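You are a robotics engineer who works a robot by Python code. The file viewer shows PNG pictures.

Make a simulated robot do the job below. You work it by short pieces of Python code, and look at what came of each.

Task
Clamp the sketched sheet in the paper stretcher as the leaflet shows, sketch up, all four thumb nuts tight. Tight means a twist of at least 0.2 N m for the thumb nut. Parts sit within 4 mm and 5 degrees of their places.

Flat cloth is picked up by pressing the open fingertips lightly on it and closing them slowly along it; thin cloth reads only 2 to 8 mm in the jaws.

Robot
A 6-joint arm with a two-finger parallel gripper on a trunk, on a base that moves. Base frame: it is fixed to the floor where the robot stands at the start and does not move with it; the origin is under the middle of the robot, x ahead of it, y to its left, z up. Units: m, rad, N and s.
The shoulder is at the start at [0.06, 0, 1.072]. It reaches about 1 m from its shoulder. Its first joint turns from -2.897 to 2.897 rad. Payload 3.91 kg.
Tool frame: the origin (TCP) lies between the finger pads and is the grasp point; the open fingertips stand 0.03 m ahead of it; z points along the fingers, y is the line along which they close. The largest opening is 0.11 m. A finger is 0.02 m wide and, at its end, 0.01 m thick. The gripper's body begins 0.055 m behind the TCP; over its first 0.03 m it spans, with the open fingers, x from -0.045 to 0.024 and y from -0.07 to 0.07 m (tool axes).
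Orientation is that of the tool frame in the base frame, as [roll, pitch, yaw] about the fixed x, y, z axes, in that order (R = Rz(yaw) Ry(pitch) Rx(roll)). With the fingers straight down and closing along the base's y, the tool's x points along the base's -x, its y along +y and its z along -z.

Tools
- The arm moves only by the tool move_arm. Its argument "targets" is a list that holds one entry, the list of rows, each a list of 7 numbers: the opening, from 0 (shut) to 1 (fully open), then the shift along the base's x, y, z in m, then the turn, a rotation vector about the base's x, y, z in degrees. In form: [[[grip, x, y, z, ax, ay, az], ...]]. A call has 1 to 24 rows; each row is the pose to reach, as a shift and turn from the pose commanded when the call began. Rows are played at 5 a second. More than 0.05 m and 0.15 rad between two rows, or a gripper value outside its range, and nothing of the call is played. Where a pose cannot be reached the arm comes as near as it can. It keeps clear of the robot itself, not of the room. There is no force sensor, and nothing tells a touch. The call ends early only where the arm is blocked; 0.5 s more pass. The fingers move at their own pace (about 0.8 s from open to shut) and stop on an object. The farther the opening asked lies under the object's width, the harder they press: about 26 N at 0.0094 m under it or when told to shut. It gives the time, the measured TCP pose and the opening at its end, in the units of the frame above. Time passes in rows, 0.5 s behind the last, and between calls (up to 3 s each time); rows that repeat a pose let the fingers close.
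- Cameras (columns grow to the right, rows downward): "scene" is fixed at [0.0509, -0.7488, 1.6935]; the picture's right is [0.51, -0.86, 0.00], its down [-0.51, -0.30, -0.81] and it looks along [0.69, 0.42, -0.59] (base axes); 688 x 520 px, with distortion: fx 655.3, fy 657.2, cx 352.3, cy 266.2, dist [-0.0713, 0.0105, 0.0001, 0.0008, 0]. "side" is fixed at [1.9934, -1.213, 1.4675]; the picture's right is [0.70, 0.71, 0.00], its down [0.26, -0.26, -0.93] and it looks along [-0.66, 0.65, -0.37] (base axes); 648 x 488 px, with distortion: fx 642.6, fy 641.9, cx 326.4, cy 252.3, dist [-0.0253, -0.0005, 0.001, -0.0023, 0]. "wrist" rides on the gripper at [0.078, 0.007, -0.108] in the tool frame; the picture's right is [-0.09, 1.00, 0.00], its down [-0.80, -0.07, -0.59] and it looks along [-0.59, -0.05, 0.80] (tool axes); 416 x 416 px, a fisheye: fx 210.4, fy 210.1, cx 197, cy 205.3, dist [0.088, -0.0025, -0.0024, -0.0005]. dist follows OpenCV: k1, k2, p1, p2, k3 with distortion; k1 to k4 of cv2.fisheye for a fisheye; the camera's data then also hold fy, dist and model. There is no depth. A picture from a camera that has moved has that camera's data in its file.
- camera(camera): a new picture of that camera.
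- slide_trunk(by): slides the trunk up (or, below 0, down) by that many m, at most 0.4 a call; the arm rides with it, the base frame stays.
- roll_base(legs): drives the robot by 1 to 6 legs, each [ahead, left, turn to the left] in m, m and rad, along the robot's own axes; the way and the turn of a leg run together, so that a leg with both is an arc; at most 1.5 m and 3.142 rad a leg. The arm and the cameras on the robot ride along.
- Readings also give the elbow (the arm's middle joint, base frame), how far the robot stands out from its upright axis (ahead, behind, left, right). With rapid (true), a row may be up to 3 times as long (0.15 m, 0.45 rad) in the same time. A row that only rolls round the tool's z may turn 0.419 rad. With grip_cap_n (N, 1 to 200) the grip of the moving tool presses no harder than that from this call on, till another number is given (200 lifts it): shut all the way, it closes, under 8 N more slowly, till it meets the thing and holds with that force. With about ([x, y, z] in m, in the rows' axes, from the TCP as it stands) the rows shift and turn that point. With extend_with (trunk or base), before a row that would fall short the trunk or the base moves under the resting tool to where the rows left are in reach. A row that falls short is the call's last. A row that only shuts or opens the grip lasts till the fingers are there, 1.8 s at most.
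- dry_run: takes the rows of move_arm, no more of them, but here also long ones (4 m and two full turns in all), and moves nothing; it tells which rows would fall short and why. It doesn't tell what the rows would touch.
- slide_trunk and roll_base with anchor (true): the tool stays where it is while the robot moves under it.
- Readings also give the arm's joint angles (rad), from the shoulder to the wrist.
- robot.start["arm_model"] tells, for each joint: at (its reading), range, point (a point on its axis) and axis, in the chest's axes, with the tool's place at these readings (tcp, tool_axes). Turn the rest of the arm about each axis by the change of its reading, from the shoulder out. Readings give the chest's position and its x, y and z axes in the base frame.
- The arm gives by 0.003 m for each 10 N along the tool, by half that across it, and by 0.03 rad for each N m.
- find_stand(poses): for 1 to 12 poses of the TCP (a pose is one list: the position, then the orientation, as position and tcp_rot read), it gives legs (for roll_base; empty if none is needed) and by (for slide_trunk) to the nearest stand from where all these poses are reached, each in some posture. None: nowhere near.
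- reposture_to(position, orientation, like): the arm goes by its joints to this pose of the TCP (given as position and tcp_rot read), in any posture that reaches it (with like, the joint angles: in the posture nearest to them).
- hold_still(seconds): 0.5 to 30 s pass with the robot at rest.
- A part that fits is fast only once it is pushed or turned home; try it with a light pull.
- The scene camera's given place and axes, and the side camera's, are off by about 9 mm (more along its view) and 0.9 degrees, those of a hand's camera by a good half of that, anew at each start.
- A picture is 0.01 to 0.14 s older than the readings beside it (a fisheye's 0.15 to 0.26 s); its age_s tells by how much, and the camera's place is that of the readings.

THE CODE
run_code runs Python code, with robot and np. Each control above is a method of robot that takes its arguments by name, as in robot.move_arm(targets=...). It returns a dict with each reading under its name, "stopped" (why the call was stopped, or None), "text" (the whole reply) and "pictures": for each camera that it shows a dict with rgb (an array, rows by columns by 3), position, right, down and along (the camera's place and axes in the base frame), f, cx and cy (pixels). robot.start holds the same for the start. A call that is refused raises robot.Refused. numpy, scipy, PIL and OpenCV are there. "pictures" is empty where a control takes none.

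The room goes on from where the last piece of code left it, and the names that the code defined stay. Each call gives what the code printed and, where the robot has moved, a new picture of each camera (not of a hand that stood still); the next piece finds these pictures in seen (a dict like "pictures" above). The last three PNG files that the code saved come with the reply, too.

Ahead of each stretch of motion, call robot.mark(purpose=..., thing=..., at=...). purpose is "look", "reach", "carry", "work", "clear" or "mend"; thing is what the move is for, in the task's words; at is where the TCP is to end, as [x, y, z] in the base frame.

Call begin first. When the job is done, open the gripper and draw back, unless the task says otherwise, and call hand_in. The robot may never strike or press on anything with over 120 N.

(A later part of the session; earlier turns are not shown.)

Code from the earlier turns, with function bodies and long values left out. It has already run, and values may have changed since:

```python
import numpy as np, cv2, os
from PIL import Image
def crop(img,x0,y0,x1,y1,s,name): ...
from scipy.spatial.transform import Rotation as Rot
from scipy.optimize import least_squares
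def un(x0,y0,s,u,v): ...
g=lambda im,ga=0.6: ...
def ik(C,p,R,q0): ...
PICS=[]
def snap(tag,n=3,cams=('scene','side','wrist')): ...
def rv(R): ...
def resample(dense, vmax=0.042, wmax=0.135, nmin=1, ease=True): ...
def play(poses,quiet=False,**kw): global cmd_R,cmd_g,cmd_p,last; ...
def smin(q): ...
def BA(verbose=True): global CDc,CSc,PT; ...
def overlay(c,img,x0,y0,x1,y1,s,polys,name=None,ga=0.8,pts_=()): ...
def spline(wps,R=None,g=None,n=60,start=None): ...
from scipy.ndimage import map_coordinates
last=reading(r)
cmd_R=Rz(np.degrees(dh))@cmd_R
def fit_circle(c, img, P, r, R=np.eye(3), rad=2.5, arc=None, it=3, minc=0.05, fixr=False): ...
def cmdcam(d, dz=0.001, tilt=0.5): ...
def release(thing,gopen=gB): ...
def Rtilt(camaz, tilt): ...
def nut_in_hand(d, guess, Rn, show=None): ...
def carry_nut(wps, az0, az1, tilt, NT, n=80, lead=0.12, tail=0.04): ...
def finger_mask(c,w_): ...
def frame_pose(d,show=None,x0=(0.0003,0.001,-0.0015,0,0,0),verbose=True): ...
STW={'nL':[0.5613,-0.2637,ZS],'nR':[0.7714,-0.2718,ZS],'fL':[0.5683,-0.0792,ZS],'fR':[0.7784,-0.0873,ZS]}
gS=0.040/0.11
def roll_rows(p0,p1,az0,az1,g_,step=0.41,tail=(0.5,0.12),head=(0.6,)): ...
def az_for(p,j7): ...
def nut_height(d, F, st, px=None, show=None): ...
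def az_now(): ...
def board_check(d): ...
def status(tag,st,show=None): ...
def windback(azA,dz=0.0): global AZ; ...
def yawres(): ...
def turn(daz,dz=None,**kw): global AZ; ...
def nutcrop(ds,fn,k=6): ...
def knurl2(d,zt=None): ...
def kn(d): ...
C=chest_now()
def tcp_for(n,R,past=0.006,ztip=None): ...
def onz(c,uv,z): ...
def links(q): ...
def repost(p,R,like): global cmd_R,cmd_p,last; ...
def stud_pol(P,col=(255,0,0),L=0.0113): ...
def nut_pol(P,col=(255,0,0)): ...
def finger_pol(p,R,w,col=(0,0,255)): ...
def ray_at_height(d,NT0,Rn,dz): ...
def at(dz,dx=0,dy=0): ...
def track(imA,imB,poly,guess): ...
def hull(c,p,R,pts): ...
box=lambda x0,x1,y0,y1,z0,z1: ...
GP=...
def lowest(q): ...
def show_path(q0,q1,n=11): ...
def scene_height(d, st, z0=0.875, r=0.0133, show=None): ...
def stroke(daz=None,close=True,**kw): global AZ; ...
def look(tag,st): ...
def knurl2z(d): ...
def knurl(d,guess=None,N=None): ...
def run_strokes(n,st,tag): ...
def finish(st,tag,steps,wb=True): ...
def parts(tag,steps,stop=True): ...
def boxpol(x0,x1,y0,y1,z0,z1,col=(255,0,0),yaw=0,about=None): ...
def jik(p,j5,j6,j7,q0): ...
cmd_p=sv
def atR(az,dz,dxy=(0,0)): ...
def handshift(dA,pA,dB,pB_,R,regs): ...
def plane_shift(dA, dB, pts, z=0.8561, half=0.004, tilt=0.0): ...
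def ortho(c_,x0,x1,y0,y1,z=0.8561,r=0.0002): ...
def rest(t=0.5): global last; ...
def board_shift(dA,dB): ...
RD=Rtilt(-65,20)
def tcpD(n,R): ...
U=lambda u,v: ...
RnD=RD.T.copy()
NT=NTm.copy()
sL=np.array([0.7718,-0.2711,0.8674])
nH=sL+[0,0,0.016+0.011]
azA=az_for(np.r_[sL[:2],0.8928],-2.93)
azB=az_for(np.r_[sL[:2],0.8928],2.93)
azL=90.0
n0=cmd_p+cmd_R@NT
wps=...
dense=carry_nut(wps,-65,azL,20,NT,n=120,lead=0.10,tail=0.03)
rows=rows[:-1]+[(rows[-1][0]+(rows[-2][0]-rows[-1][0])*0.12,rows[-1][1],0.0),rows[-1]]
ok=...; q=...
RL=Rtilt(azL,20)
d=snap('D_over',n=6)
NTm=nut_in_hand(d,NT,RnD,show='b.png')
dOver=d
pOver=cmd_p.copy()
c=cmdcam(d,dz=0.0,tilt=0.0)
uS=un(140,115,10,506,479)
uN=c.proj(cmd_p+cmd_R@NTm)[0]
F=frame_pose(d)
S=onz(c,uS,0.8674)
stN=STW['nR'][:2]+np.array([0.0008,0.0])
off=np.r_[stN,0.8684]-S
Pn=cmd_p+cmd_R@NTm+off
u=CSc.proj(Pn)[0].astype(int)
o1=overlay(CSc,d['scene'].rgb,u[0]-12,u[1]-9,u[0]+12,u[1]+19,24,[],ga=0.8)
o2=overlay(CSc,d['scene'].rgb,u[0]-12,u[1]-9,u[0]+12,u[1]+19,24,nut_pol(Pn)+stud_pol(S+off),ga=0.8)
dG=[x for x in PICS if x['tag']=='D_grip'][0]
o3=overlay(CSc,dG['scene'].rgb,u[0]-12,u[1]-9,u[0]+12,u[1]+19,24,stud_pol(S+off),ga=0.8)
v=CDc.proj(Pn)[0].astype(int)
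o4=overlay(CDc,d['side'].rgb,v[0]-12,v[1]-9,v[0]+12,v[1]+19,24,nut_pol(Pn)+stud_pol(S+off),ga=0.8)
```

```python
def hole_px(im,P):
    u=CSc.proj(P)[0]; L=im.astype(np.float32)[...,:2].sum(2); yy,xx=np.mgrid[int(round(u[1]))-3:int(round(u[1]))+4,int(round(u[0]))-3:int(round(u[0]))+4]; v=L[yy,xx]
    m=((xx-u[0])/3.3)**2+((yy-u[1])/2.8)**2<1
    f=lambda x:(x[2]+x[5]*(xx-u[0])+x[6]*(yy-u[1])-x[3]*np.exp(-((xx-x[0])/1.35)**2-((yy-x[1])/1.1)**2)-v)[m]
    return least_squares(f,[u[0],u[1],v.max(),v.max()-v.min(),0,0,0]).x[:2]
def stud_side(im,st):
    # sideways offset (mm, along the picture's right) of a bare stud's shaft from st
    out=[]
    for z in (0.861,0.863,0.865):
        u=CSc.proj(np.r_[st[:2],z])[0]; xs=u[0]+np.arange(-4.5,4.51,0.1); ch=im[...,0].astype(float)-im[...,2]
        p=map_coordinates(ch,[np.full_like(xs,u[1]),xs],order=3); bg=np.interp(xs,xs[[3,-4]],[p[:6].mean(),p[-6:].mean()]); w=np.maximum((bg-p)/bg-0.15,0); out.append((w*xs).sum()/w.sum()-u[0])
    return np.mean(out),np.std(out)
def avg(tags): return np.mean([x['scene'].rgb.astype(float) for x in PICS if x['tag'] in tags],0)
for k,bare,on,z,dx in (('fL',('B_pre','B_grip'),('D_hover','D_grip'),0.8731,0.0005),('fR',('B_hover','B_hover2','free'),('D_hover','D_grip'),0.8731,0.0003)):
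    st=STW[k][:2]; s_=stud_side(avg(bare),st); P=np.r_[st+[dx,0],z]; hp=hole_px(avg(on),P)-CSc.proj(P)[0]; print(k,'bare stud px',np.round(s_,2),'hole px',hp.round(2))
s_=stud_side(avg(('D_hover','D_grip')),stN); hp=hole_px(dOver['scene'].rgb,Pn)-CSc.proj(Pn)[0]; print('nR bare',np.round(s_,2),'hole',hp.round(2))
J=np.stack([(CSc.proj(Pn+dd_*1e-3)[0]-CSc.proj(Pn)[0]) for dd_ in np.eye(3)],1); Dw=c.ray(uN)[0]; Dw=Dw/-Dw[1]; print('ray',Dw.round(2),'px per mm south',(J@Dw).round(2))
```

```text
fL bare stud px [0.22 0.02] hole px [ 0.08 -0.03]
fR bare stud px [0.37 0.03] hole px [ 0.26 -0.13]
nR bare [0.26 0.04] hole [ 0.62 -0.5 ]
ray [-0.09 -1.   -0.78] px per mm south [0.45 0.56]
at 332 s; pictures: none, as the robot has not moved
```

```python
NT=NTm.copy(); n1=cmd_p+cmd_R@NT
def atR(az,dz,dxy=(0,0)): R=Rtilt(az,20); return (n1+[dxy[0],dxy[1],dz]-R@NT,R,0.0)
cx=(0.0005,0.0005)
robot.mark(purpose='carry',thing='thumb nut onto the near right stud',at=atR(90,-0.0135,cx)[0].tolist())
play([atR(90,-0.004,cx),atR(90,-0.008,cx),atR(90,-0.0105,cx),atR(90,-0.0122,cx),atR(90,-0.0134,cx),atR(90,-0.0135,cx)])
d=snap('D_on',n=6); nut_in_hand(d,NTm,RnD); F=frame_pose(d); print(F(np.r_[STW['nR'][:2],0.8684]))
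regs=[(CSc,'scene',box(-0.01,0.011,-0.026,0.026,-0.04,0.02)),(CSc,'scene',box(-0.02,0.02,-0.05,0.05,-0.1,-0.055)),(CDc,'side',box(-0.01,0.01,-0.024,0.024,-0.04,0.01)),(CDc,'side',box(-0.024,0.026,-0.055,0.055,-0.11,-0.05))]
hs=handshift(dOver,pOver,d,cmd_p,RL,regs); print('actual',np.r_[cx,-0.0135]*1e3+hs)
Pn=cmd_p+cmd_R@NT+off; print('hole',(hole_px(d['scene'].rgb,Pn)-CSc.proj(Pn)[0]).round(2))
```

```text
t 333.3 cmd [ 0.7723 -0.2622  0.8985] err mm [ 0.5 -2.5  0.5] rot mrad [-3. -3. -1.] g 0.0251 q [-0.394  0.756  0.     1.765  0.154  0.956 -2.871] trunk [-0.487, 0.053] None ["joints allow a turn about the tool's z of: [5.76, 0.0]"]
nut top in tool [-0.0019 -0.      0.0195] r 0.0030 40 px [189.48 190.12]
frame shift mm [ 0.  -1.3 -2.5] mrad [ 1.5  8.1 -0.2] n 116 med px 0.17
[ 0.77056012 -0.27291327  0.86577369]
   scene [ 0.29 -0.53] res 2.6
   scene [ 0.45 -0.27] res 2.0
   side [0.42 0.1 ] res 3.5
   side [0.46 0.16] res 2.3
hand off its command, mm [ 1.41  0.19 -0.15]
actual [  1.91153956   0.6895395  -13.64981301]
hole [ 1.01 -0.94]
at 333 s; pictures: scene, wrist, side
```

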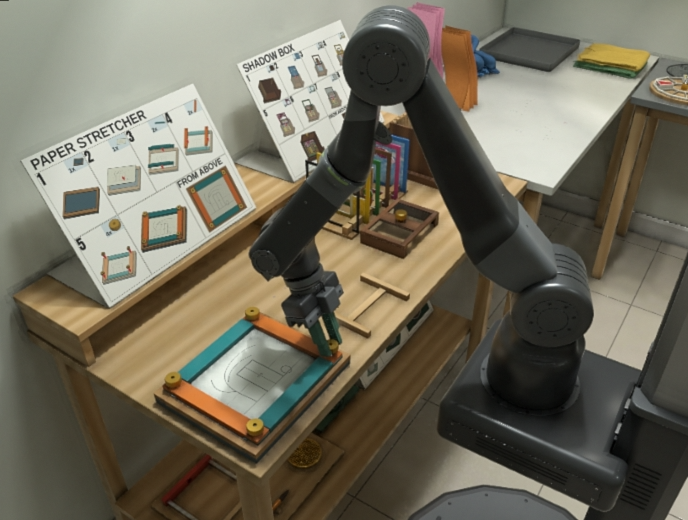

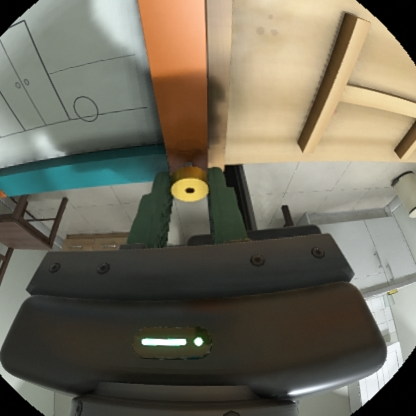

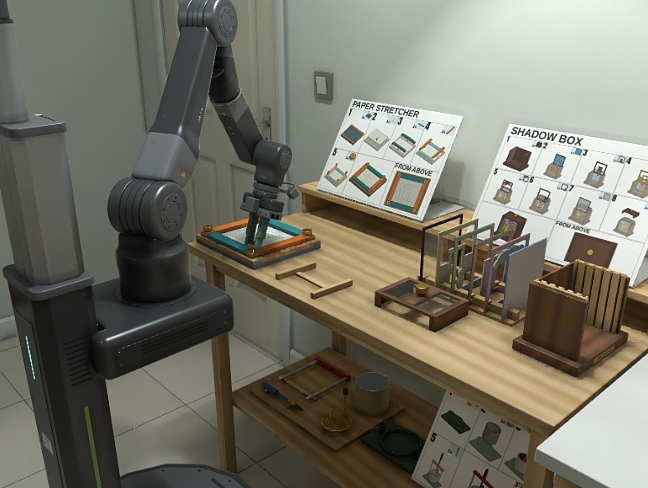

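```python
dOn=d
c=cmdcam(d,dz=0,tilt=0)
Sx=S+[-0.0014,-0.0002,0]
o1=overlay(c,c.rgb,165,150,215,200,12,[],ga=0.7); o2=overlay(c,c.rgb,165,150,215,200,12,stud_pol(Sx)+nut_pol(cmd_p+cmd_R@NT),ga=0.7)
Pn=cmd_p+cmd_R@NT+off+hs*1e-3; v=CDc.proj(Pn)[0].astype(int)
o3=overlay(CDc,d['side'].rgb,v[0]-12,v[1]-8,v[0]+13,v[1]+17,24,[],ga=0.7)
o4=overlay(CDc,d['side'].rgb,v[0]-12,v[1]-8,v[0]+13,v[1]+17,24,nut_pol(Pn)+stud_pol(S+off),ga=0.7)
Image.fromarray(np.vstack([np.hstack([o1,o2]),np.hstack([o3,o4])])).save('a.png')
pts=[((0.757,-0.262),(1,0)),((0.786,-0.255),(1,0)),((0.757,-0.240),(1,0)),((0.786,-0.235),(1,0)),((0.74,-0.286),(0,1)),((0.74,-0.256),(0,1))]
sh=plane_shift(dOver,d,pts,half=0.003)
```

```text
at [ 0.757 -0.262] along [1 0] shift -1.60 mm ncc 0.893
   at [ 0.786 -0.255] along [1 0] shift -1.10 mm ncc 0.707
   at [ 0.757 -0.24 ] along [1 0] shift -1.50 mm ncc 0.952
   at [ 0.786 -0.235] along [1 0] shift -1.60 mm ncc 0.623
   at [ 0.74  -0.286] along [0 1] shift 1.10 mm ncc 0.301
   at [ 0.74  -0.256] along [0 1] shift -0.30 mm ncc 0.982
at 333 s; pictures: a.png
```

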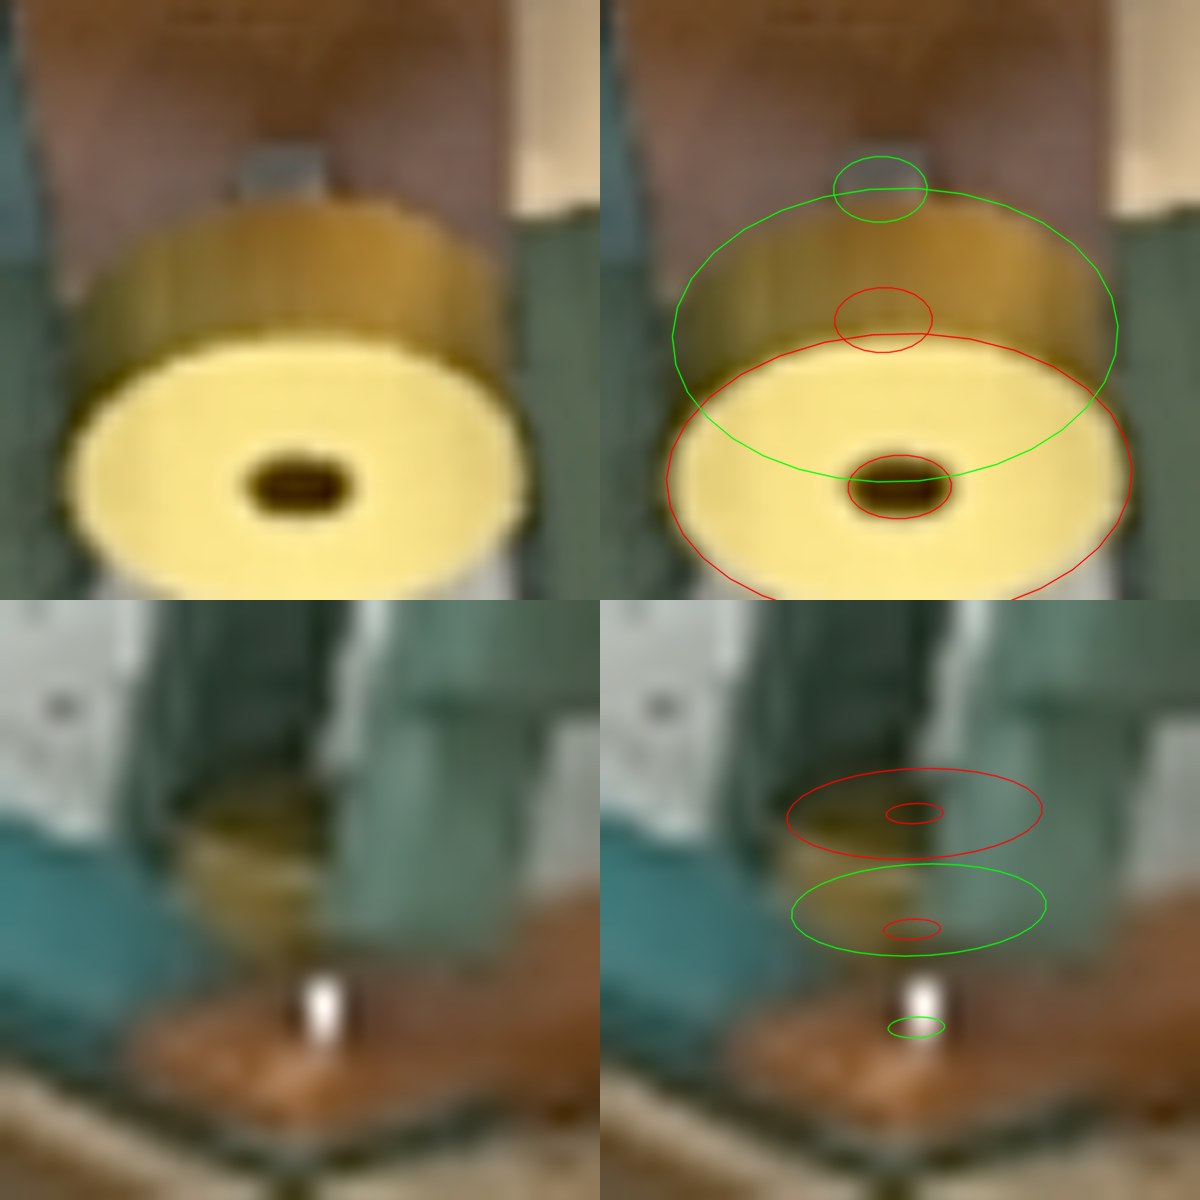

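```python
cx=(0.0001,0.0004)
robot.mark(purpose='work',thing='thumb nut onto the near right stud',at=atR(76,-0.016,cx)[0].tolist())
play([atR(89.5,-0.014,cx),atR(86,-0.0148,cx),atR(81,-0.0154,cx),atR(77,-0.0159,cx),atR(76.1,-0.016,cx),atR(76,-0.016,cx)])
d=snap('D_tw',n=6); nut_in_hand(d,NTm,RnD); F=frame_pose(d); print(F(np.r_[STW['nR'][:2],0.8684]))
Pn=cmd_p+cmd_R@NT+off; print('hole',(hole_px(d['scene'].rgb,Pn)-CSc.proj(Pn)[0]).round(2)); scene_height(d,stN+[0.0004,0],0.879)
c=cmdcam(d,dz=0,tilt=0)
o1=overlay(c,c.rgb,165,150,215,200,12,[],ga=0.7); o2=overlay(c,c.rgb,165,150,215,200,12,stud_pol(np.r_[(cmd_p+cmd_R@NT)[:2],0.8674])+nut_pol(cmd_p+cmd_R@NT),ga=0.7)
o3=overlay(CDc,d['side'].rgb,v[0]-12,v[1]-8,v[0]+13,v[1]+17,24,[],ga=0.7)
o4=overlay(CDc,d['side'].rgb,v[0]-12,v[1]-8,v[0]+13,v[1]+17,24,nut_pol(Pn+hs*1e-3)+stud_pol(S+off),ga=0.7)
Image.fromarray(np.vstack([np.hstack([o1,o2]),np.hstack([o3,o4])])).save('a.png')
```

```text
t 334.5 cmd [ 0.774  -0.2626  0.896 ] err mm [ 0.8 -0.4  1.5] rot mrad [-2.  1.  2.] g 0.0251 q [-0.349  0.749  0.     1.772  0.237  0.932 -2.735] trunk [-0.487, 0.053] None ["joints allow a turn about the tool's z of: [5.585, -0.175]"]
nut top in tool [-0.0019 -0.      0.0194] r 0.0030 40 px [189.46 190.11]
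frame shift mm [ 1.2 -2.1 -2.4] mrad [ -0.1   1.5 -22.5] n 116 med px 0.15
[ 0.76992302 -0.27304807  0.86610448]
hole [ 0.85 -1.3 ]
scene: top above bar 26.5 mm, off axis 0.1 [329.9  343.46]
at 335 s; pictures: scene, wrist, side, a.png
```

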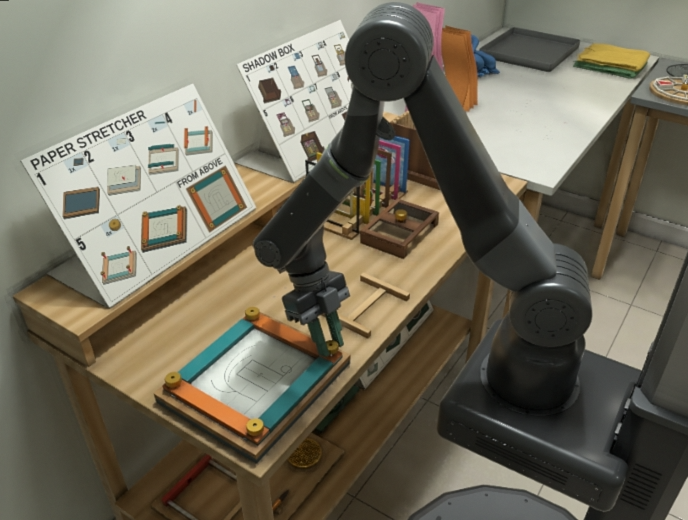

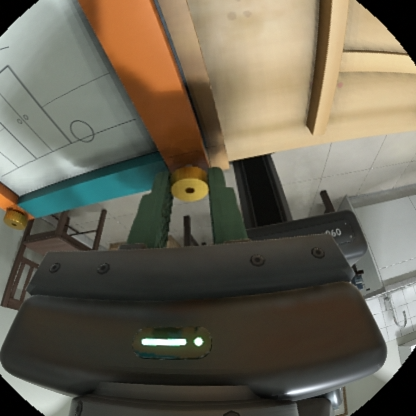

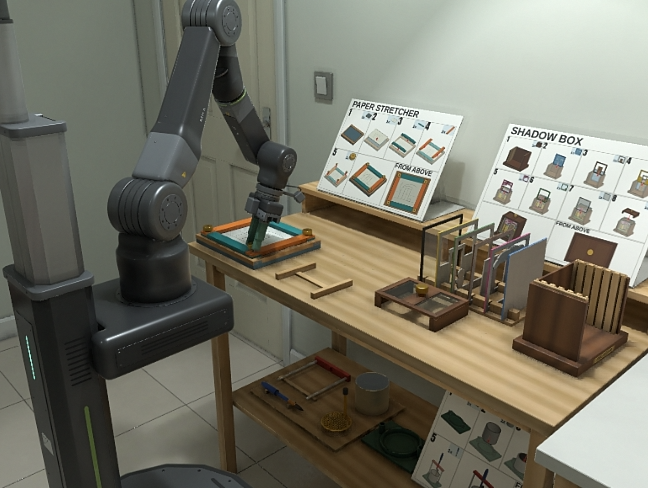

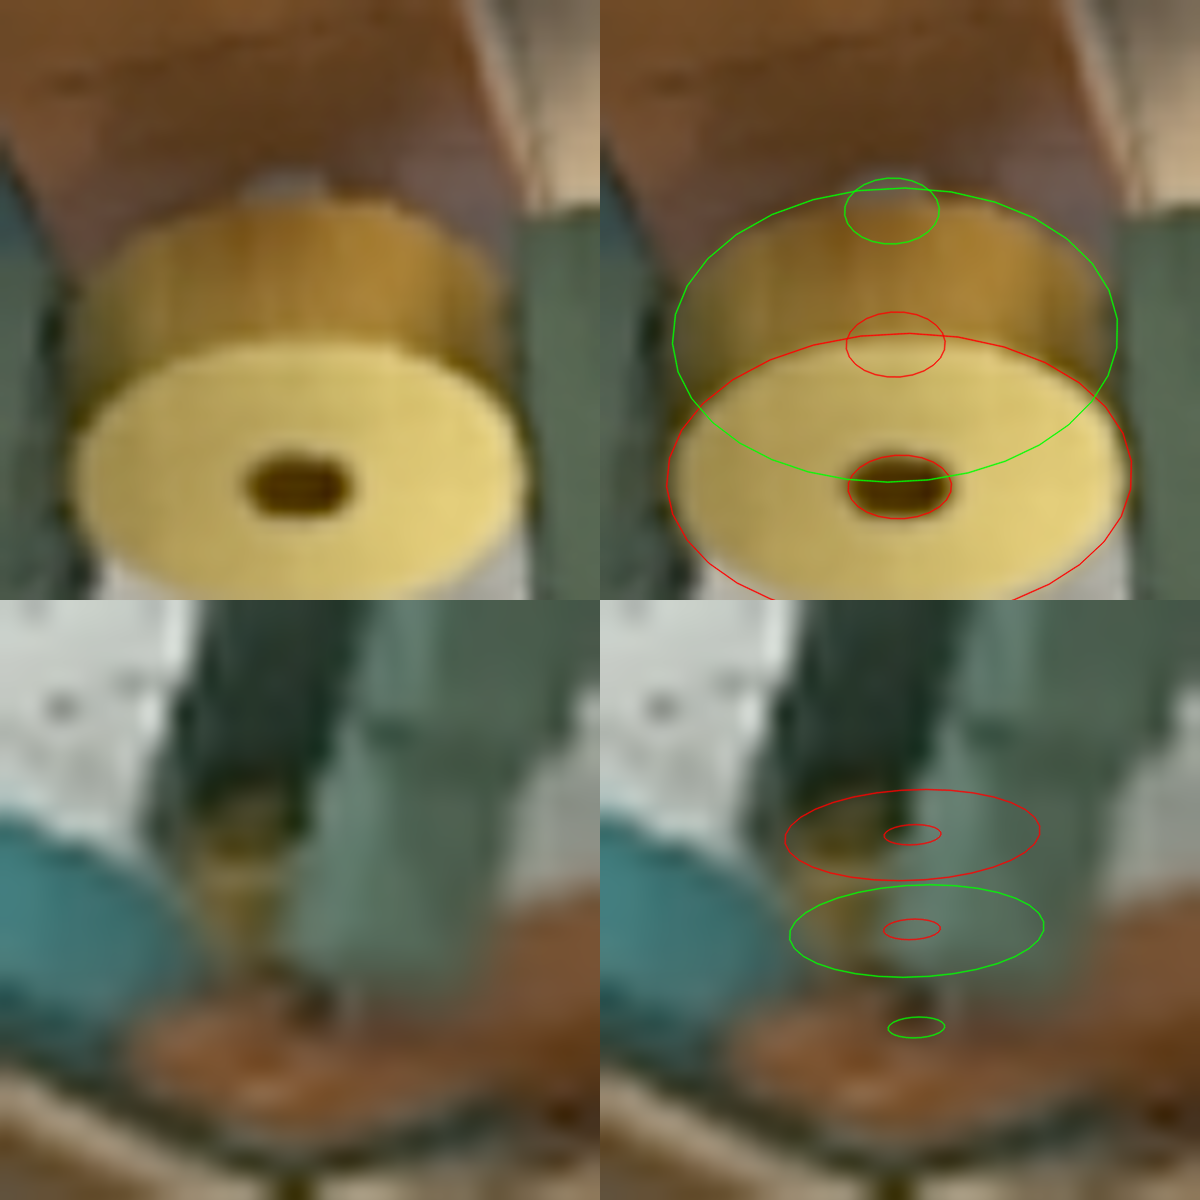

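```python
cx=(0.0001,0.0004)
play([atR(74,-0.0168,cx),atR(70,-0.0178,cx),atR(68.2,-0.0182,cx),atR(68,-0.0182,cx)])
d=snap('D_tw2',n=6); nut_in_hand(d,NTm,RnD); F=frame_pose(d); print(F(np.r_[STW['nR'][:2],0.8684]))
Pn=cmd_p+cmd_R@NT+off; print('hole',(hole_px(d['scene'].rgb,Pn+[0.0015,0,0.001])-CSc.proj(Pn)[0]).round(2))
c=cmdcam(d,dz=0,tilt=0)
o1=overlay(c,c.rgb,165,150,215,200,12,[],ga=0.7); u=CSc.proj(Pn)[0].astype(int)
o2=overlay(CSc,d['scene'].rgb,u[0]-12,u[1]-9,u[0]+13,u[1]+16,24,nut_pol(Pn+[0.0015,0,0]),ga=0.8)
Image.fromarray(np.hstack([o1,o2])).save('a.png')
```

```text
t 335.5 cmd [ 0.7751 -0.2629  0.8938] err mm [ 0.4 -1.5  1. ] rot mrad [ 1. -4.  0.] g 0.0251 q [-0.33   0.747  0.     1.78   0.279  0.906 -2.648] trunk [-0.487, 0.053] None ["joints allow a turn about the tool's z of: [5.585, -0.349]"]
nut top in tool [-0.0019 -0.      0.0194] r 0.0031 40 px [189.46 190.11]
frame shift mm [ 1.1 -1.2 -3.3] mrad [ -0.5   3.1 -19.5] n 112 med px 0.09
[ 0.77018735 -0.27198899  0.86528048]
hole [ 0.82 -1.03]
at 335 s; pictures: scene, wrist, side, a.png
```

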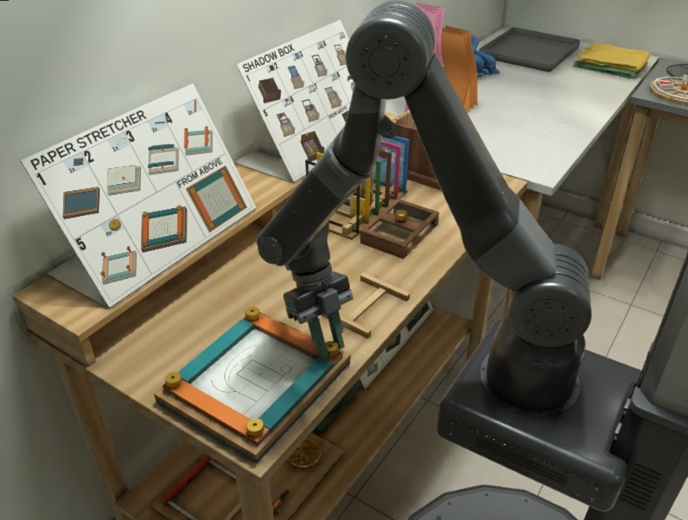

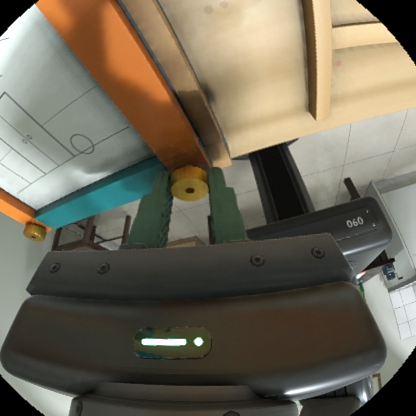

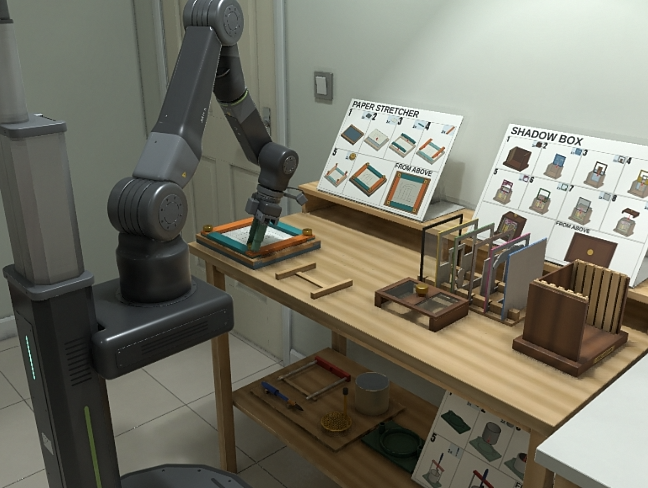

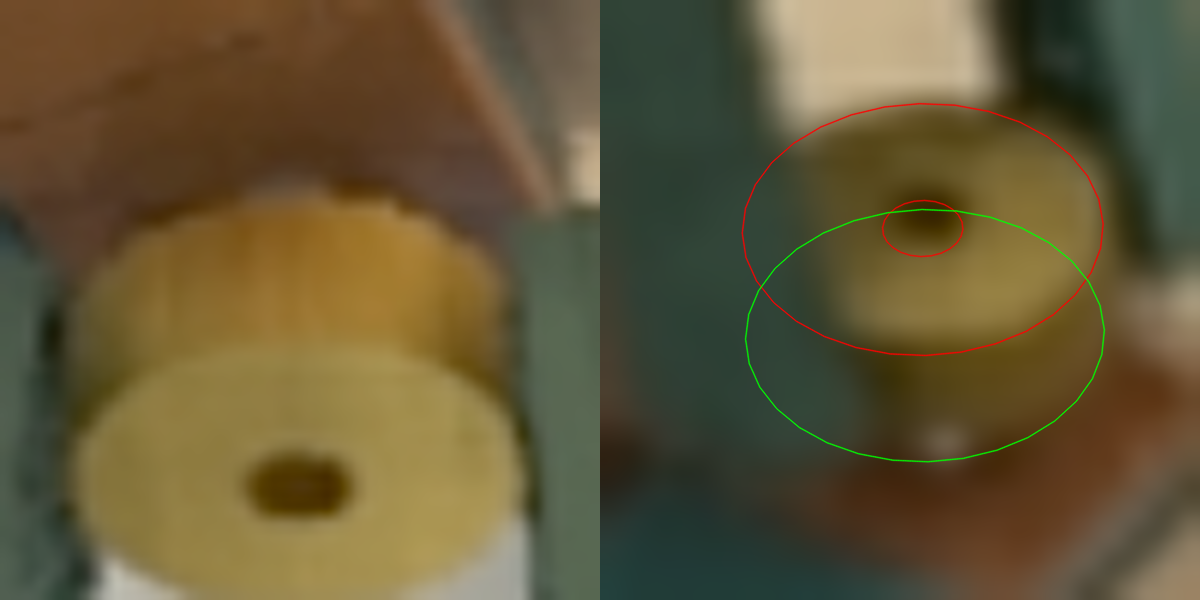

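```python
pV=np.array([0.7716,-0.2712,0.8928])
robot.mark(purpose='reach',thing='thumb nut on the near right stud',at=pV.tolist())
nn=cmd_p+cmd_R@NT; dense=[]
for t in np.linspace(0,1,30):
    R=Rtilt(68+(azA-68)*t,20*(1-t)); p=(nn-R@NT)*(1-t)+(np.r_[pV[:2],pV[2]-0.0194]-R@[0,0,0.0194])*t+[0,0,0.002*np.sin(np.pi*t)]; dense.append((p,R,gS))
rows=[(cmd_p.copy(),cmd_R,gS)]+resample(dense,wmax=0.145)
rows=rows[:-1]+[(rows[-1][0]+(rows[-2][0]-rows[-1][0])*0.1,Rot.from_rotvec(0.1*rv(rows[-2][1]@rows[-1][1].T)).as_matrix()@rows[-1][1],gS),rows[-1]]
print([round(float(min((p+R@[x,y,0.03])[2] for x in(-.01,.01) for y in (-.03,.03))),4) for p,R,_ in rows])
play(rows); AZ=azA
d=look('D_up','nR'); scene_height(d,stN+[0.0004,0],0.876)
c=cmdcam(d,dz=0.0,tilt=0.5); h2=fit_circle(c,c.rgb,np.r_[pV[:2],0.8748],0.003,rad=3,fixr=True,minc=0.03); print(h2)
u=c.proj(h2[0])[0].astype(int); overlay(c,c.rgb,u[0]-35,u[1]-35,u[0]+35,u[1]+35,12,nut_pol(h2[0]),'a.png')
```

```text
[0.8622, 0.8628, 0.8637, 0.8644, 0.8645, 0.8641, 0.8633, 0.8628, 0.8628]
t 338.2 cmd [ 0.7716 -0.2712  0.8928] err mm [-0.3 -1.4  2. ] rot mrad [ 0. -2. -5.] g 0.0404 q [-0.483  0.656  0.     2.016 -0.002  0.468 -2.925] trunk [-0.487, 0.053] None ["joints allow a turn about the tool's z of: [5.934, 0.0]"]
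nut top above bar 26.1 mm, off axis 1.1 mm, px [190.13 188.31] top [ 0.7708 -0.2597  0.8927]
knurl amp 0.140 tooth at 1.2 hole px [190.16 188.61] contrast 0.30
board [ 0.6713 -0.1747] -2.01
yaw err -4.8 g 0.0404
scene: top above bar 20.3 mm, off axis 7.0 [333.89 345.93]
(array([ 0.77226302, -0.27091991,  0.8748    ]), np.float64(0.003000237809725775), 40, np.float64(0.19912257152460233))
at 338 s; pictures: scene, wrist, side, a.png
```

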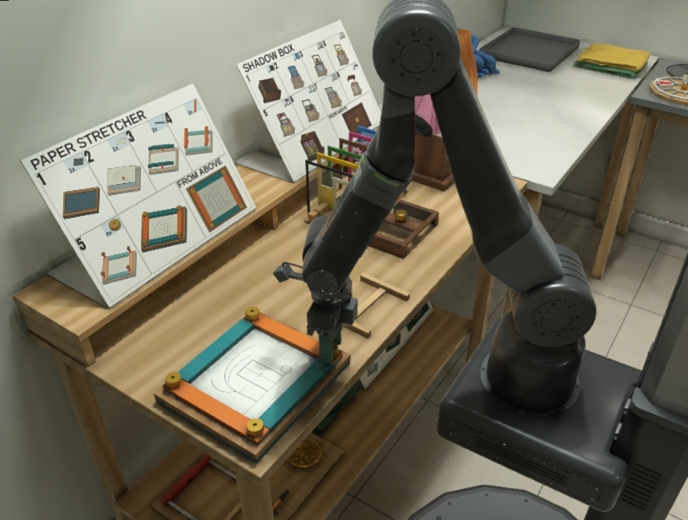

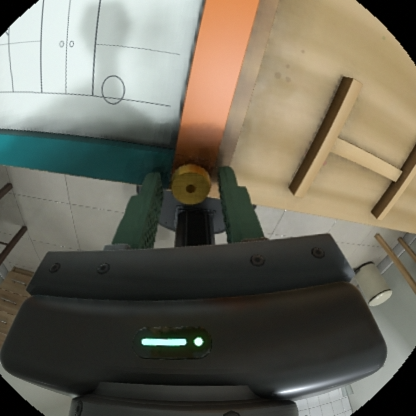

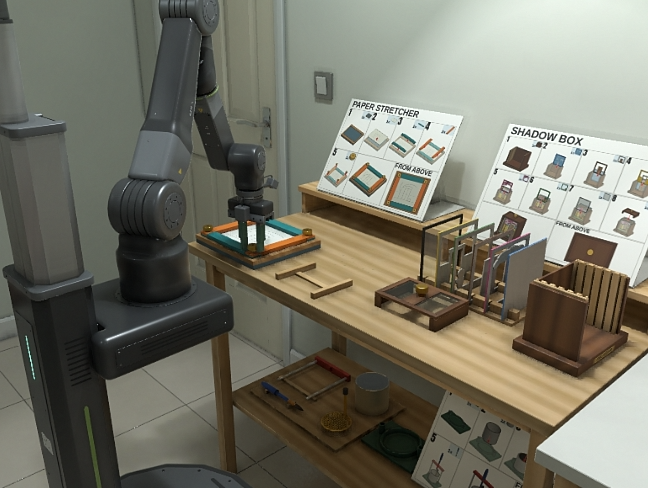

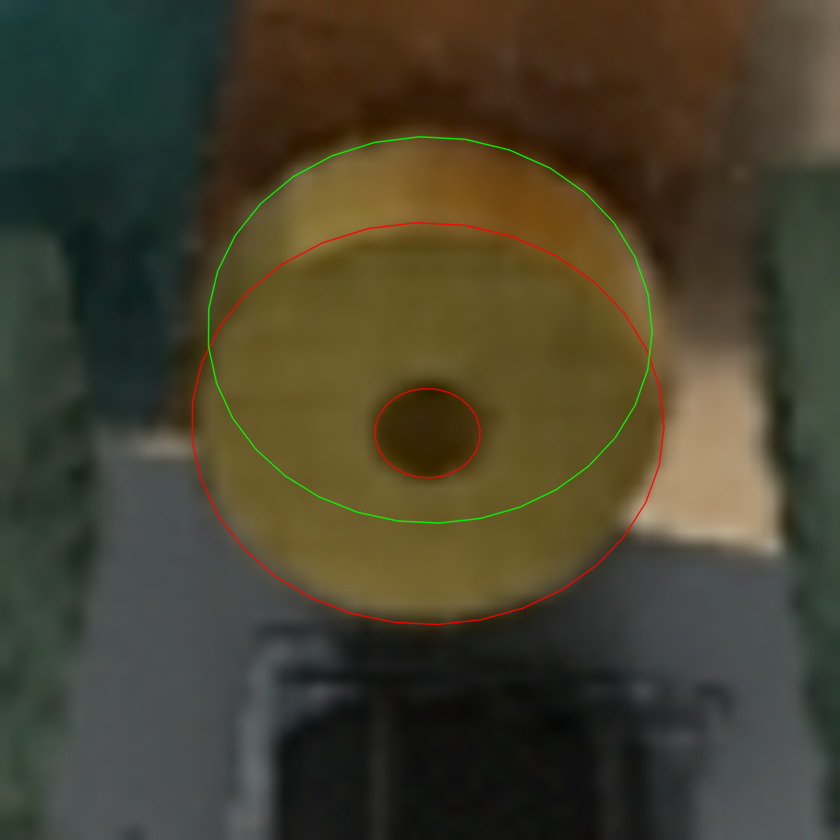

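```python
robot.mark(purpose='work',thing='thumb nut on the near right stud',at=(pV-[0,0,0.0042]).tolist())
play([(cmd_p+[0.0002,0,0],cmd_R,0.0),(cmd_p+[0.0002,0,0],cmd_R,0.0)],grip_cap_n=15)
d=snap('D_g'); kn(d); print(last['g'])
stroke(close=False)
d=look('D_s1','nR')
px=knurl2(d)[5]
if abs(px[1]-188.8)<1.5: d=run_strokes(3,'nR','D')
```

```text
t 339.7 cmd [ 0.7718 -0.2712  0.8928] err mm [ 1.5 -2.5  1.9] rot mrad [-5. -4. -5.] g 0.0255 q [-0.483  0.658  0.     2.014 -0.003  0.475 -2.925] trunk [-0.487, 0.053] None ["joints allow a turn about the tool's z of: [5.934, 0.0]"]
knurl amp 0.107 tooth at 1.6 hole px [188.99 187.23] contrast 0.33
0.0255
t 343.4 cmd [ 0.7718 -0.2712  0.8919] err mm [ 1.1 -1.5  1.1] rot mrad [-0. -5. -3.] g 0.0249 q [-0.483  0.66   0.     2.016 -0.009  0.464  2.939] trunk [-0.487, 0.053] None ["joints allow a turn about the tool's z of: [0.0, -5.934]"]
nut top above bar 17.4 mm, off axis 1.0 mm, px [188.99 189.02] top [ 0.7728 -0.273   0.8708]
knurl amp 0.118 tooth at -4.5 hole px [189.08 189.33] contrast 0.27
board [ 0.6711 -0.1746] -1.99
yaw err -3.0 g 0.0249
t 347.8 cmd [ 0.7718 -0.2712  0.8919] err mm [ 0.8 -2.4  2.7] rot mrad [-2. -3. -6.] g 0.0399 q [-0.485  0.658  0.     2.014 -0.007  0.471 -2.92 ] trunk [-0.487, 0.053] None ["joints allow a turn about the tool's z of: [5.934, 0.0]"]
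nut top above bar 27.0 mm, off axis 1.0 mm, px [189.94 186.92] top [ 0.7706 -0.258   0.893 ]
knurl amp 0.162 tooth at 0.4 hole px [189.4  186.99] contrast 0.26
t 352.8 cmd [ 0.7718 -0.2712  0.8909] err mm [ 0.2 -0.1  2.4] rot mrad [ 1. -3. -6.] g 0.0246 q [-0.482  0.661  0.     2.014 -0.002  0.464  2.934] trunk [-0.487, 0.053] None ["joints allow a turn about the tool's z of: [0.0, -5.934]"]
knurl amp 0.156 tooth at 7.2 hole px [189.15 189.7 ] contrast 0.23
board [ 0.6712 -0.1746] -1.96
nut top above bar 16.1 mm, off axis 1.2 mm, px [189.11 189.41] top [ 0.7732 -0.2735  0.8693]
   stroke 0 dphase 6.7 dpx [-0.25  2.72] yaw err -6.0 g 0.0246
stop
at 353 s; pictures: scene, wrist, side
```

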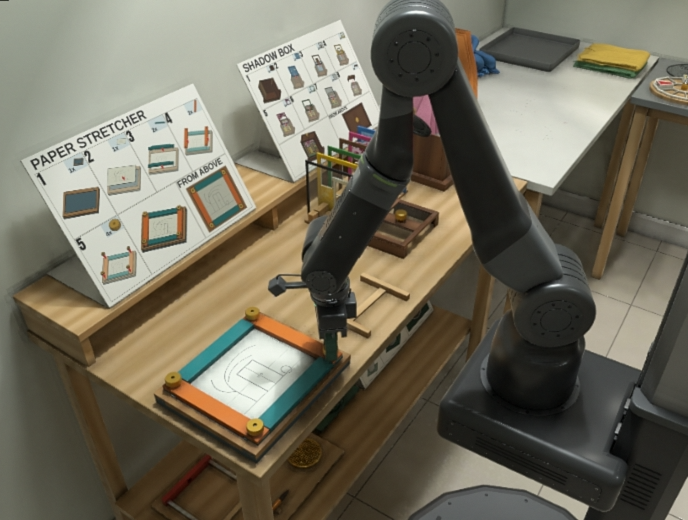

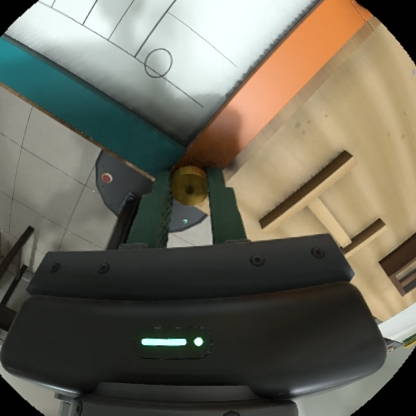

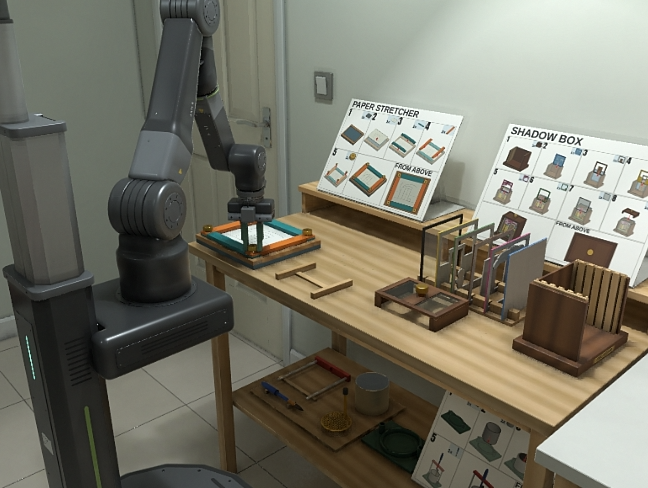

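```python
def windback(azA,dz=0.0,dxy=(0,0)):
    global AZ
    p1=cmd_p+[dxy[0],dxy[1],dz]
    play([(cmd_p.copy(),cmd_R,gS)]+roll_rows(cmd_p,p1,AZ,azA,gS,tail=(0.5,0.1))); AZ=azA
for i in range(2):
    windback(azA,dxy=(0,0.0005) if i==0 else (0,0)); do=snap('D2_o%d'%i); kn(do)
    stroke(); d=look('D2_s%d'%i,'nR')
    if rv(last['R']@cmd_R.T)[2]>0.006: break
```

```text
t 357.5 cmd [ 0.7718 -0.2707  0.8909] err mm [ 0.8 -2.4  1.2] rot mrad [ 2. -0.  0.] g 0.0398 q [-0.483  0.661  0.     2.018 -0.002  0.459 -2.932] trunk [-0.487, 0.053] None ["joints allow a turn about the tool's z of: [5.934, 0.0]"]
knurl amp 0.137 tooth at -2.8 hole px [189.67 187.86] contrast 0.23
t 362.7 cmd [ 0.7718 -0.2707  0.89  ] err mm [ 0.9 -0.8  3.4] rot mrad [ -3.  -2. -10.] g 0.0247 q [-0.48   0.665  0.     2.012  0.002  0.468  2.93 ] trunk [-0.487, 0.053] None ["joints allow a turn about the tool's z of: [0.0, -5.934]"]
nut top above bar 18.1 mm, off axis 1.3 mm, px [189.17 189.13] top [ 0.7694 -0.2666  0.88  ]
knurl amp 0.159 tooth at 1.5 hole px [189.1  189.16] contrast 0.22
board [ 0.6712 -0.1747] -2.01
yaw err -10.0 g 0.0247
t 367.1 cmd [ 0.7718 -0.2707  0.89  ] err mm [ 0.3 -1.   1.3] rot mrad [-3. -4. -7.] g 0.0398 q [-0.482  0.665  0.     2.014 -0.005  0.466 -2.923] trunk [-0.487, 0.053] None ["joints allow a turn about the tool's z of: [5.934, 0.0]"]
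knurl amp 0.166 tooth at 5.4 hole px [189.1  189.12] contrast 0.28
t 372.1 cmd [ 0.7718 -0.2707  0.8891] err mm [ 0.1 -1.7  1.5] rot mrad [ 2. -6. -6.] g 0.0259 q [-0.483  0.668  0.     2.016 -0.009  0.459  2.943] trunk [-0.487, 0.053] None ["joints allow a turn about the tool's z of: [0.0, -5.934]"]
nut top above bar 14.9 mm, off axis 1.2 mm, px [189.12 189.19] top [ 0.7729 -0.2723  0.8685]
knurl amp 0.179 tooth at 6.8 hole px [189.12 189.18] contrast 0.21
board [ 0.6712 -0.1748] -2.03
yaw err -6.0 g 0.0259
at 372 s; pictures: scene, wrist, side
```

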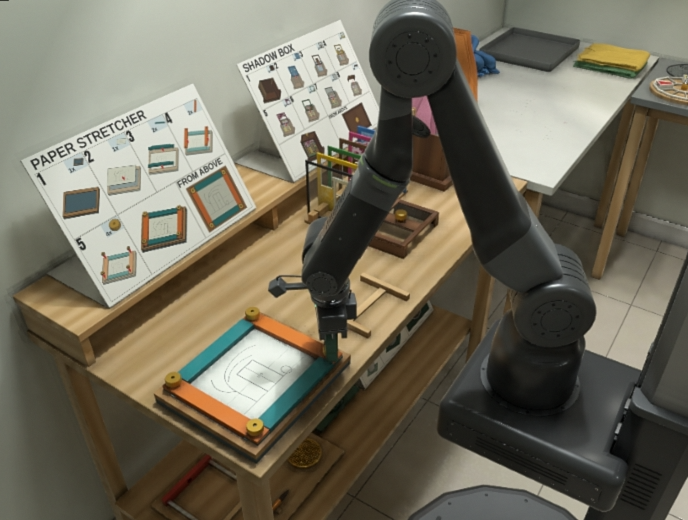

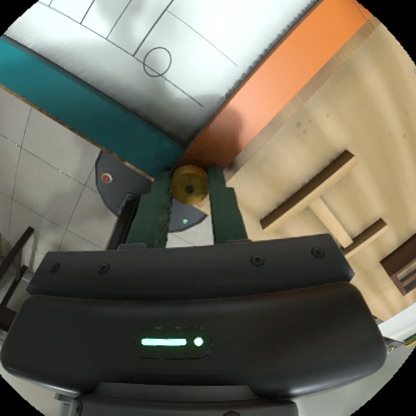

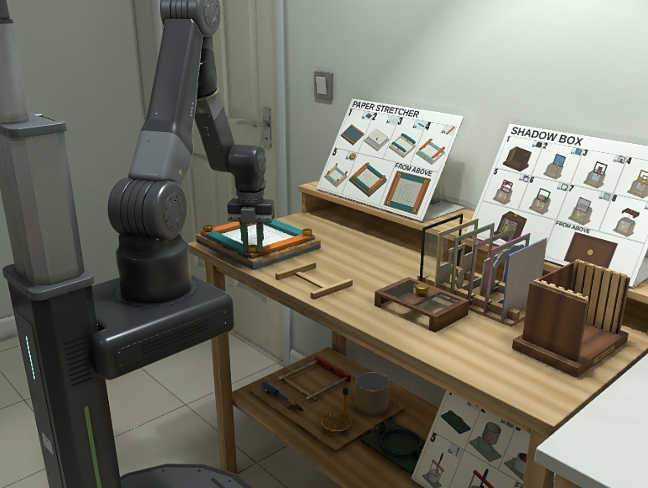

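```python
d=finish('nR','D',[-213.75])
d=parts('Dz',[-22.5,-11.25],stop=False)
```

```text
t 376.4 cmd [ 0.7718 -0.2707  0.8891] err mm [ 1.5 -0.3  1.7] rot mrad [-2. -3.  2.] g 0.0395 q [-0.48   0.667  0.     2.016 -0.002  0.459 -2.937] trunk [-0.487, 0.053] None ["joints allow a turn about the tool's z of: [5.934, 0.0]"]
knurl amp 0.202 tooth at -3.4 hole px [189.07 187.88] contrast 0.25
g 0.0256 yaw err -5.8
AZ -108.85304193670532 yawres -1589.9 yaw err 3.8
knurl amp 0.258 tooth at -3.1 hole px [189.09 190.08] contrast 0.21
board [ 0.6715 -0.1747] -1.89
   part 0 -213.75 dphase 0.2 dpx [0.03 2.2 ] yaw err 3.8 g 0.0256
slip seen
knurl amp 0.258 tooth at -3.1 hole px [189.09 190.08] contrast 0.21
AZ -131.35304193670532 yawres -1590.7 yaw err 5.5
knurl amp 0.226 tooth at 0.8 hole px [189.41 191.54] contrast 0.14
board [ 0.6714 -0.1746] -1.85
   part 0 -22.5 dphase 3.9 dpx [0.32 1.47] yaw err 5.5 g 0.0247
AZ -142.60304193670532 yawres -1589.2 yaw err 1.9
knurl amp 0.173 tooth at 5.7 hole px [189.16 189.41] contrast 0.13
board [ 0.6715 -0.1747] -1.85
   part 1 -11.25 dphase 4.9 dpx [-0.25 -2.13] yaw err 1.9 g 0.0254
at 382 s; pictures: scene, wrist, side
```

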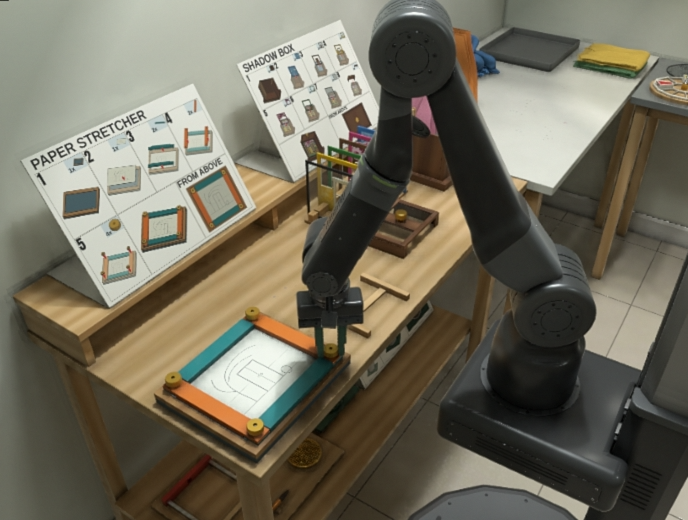

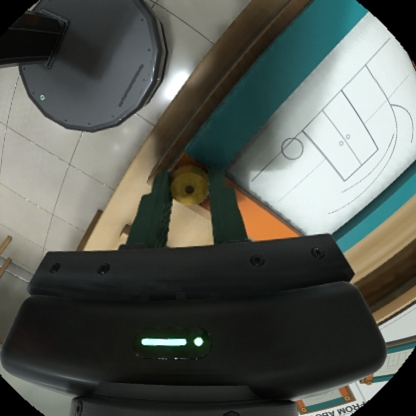

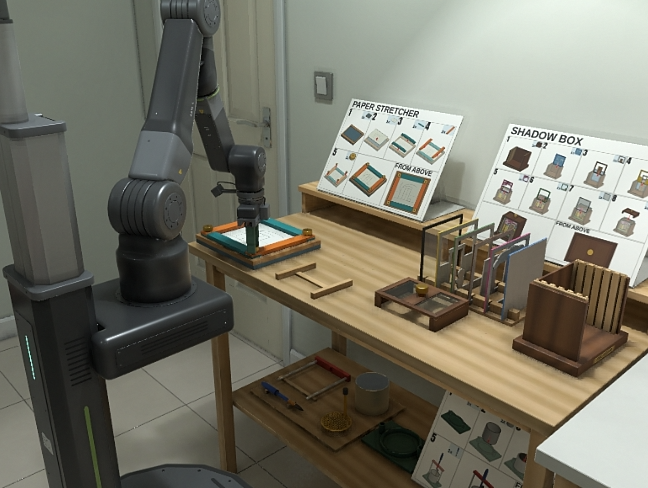

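```python
pE=cmd_p+np.array([0.045,-0.005,0.17])
rows=release('thumb nut on the near right stud',gopen=0.5)
robot.mark(purpose='clear',thing='paper stretcher',at=pE.tolist())
rows+=resample(spline([rows[-1][0]+[0.004,0,0.04],pE],cmd_R,0.5,start=rows[-1]),vmax=0.04)
play(rows)
d=snap('final',n=6); board_check(d)
for k in STW:
    P=np.r_[STW[k][:2]+np.array([0.0009,0.0]),0.8731]; print(k,'hole off seat model px',(hole_px(d['scene'].rgb,P)-CSc.proj(P)[0]).round(2))
crop(g(d['scene'].rgb,0.85),145,295,360,470,5,'a.png'); crop(g(d['side'].rgb,0.85),185,195,335,280,8,'b.png')
d0=PICS[0]
print([k for k in d0])
```

```text
t 385.1 cmd [ 0.8168 -0.2757  1.0585] err mm [-0.5 -0.5  1.3] rot mrad [-1. -2. -0.] g 0.0545 q [-0.367  0.239  0.     1.909 -0.003  0.993  1.272] trunk [-0.487, 0.053] None ["joints allow a turn about the tool's z of: [1.745, -4.189]"]
board [ 0.6714 -0.1746] -1.8
nL hole off seat model px [ 0.05 -0.33]
nR hole off seat model px [ 0.33 -0.07]
fL hole off seat model px [0.16 0.07]
fR hole off seat model px [ 0.17 -0.03]
['tag', 'rd', 'cmd', 'scene', 'side', 'wrist', 'pose']
at 385 s; pictures: scene, wrist, side, a.png, b.png
```

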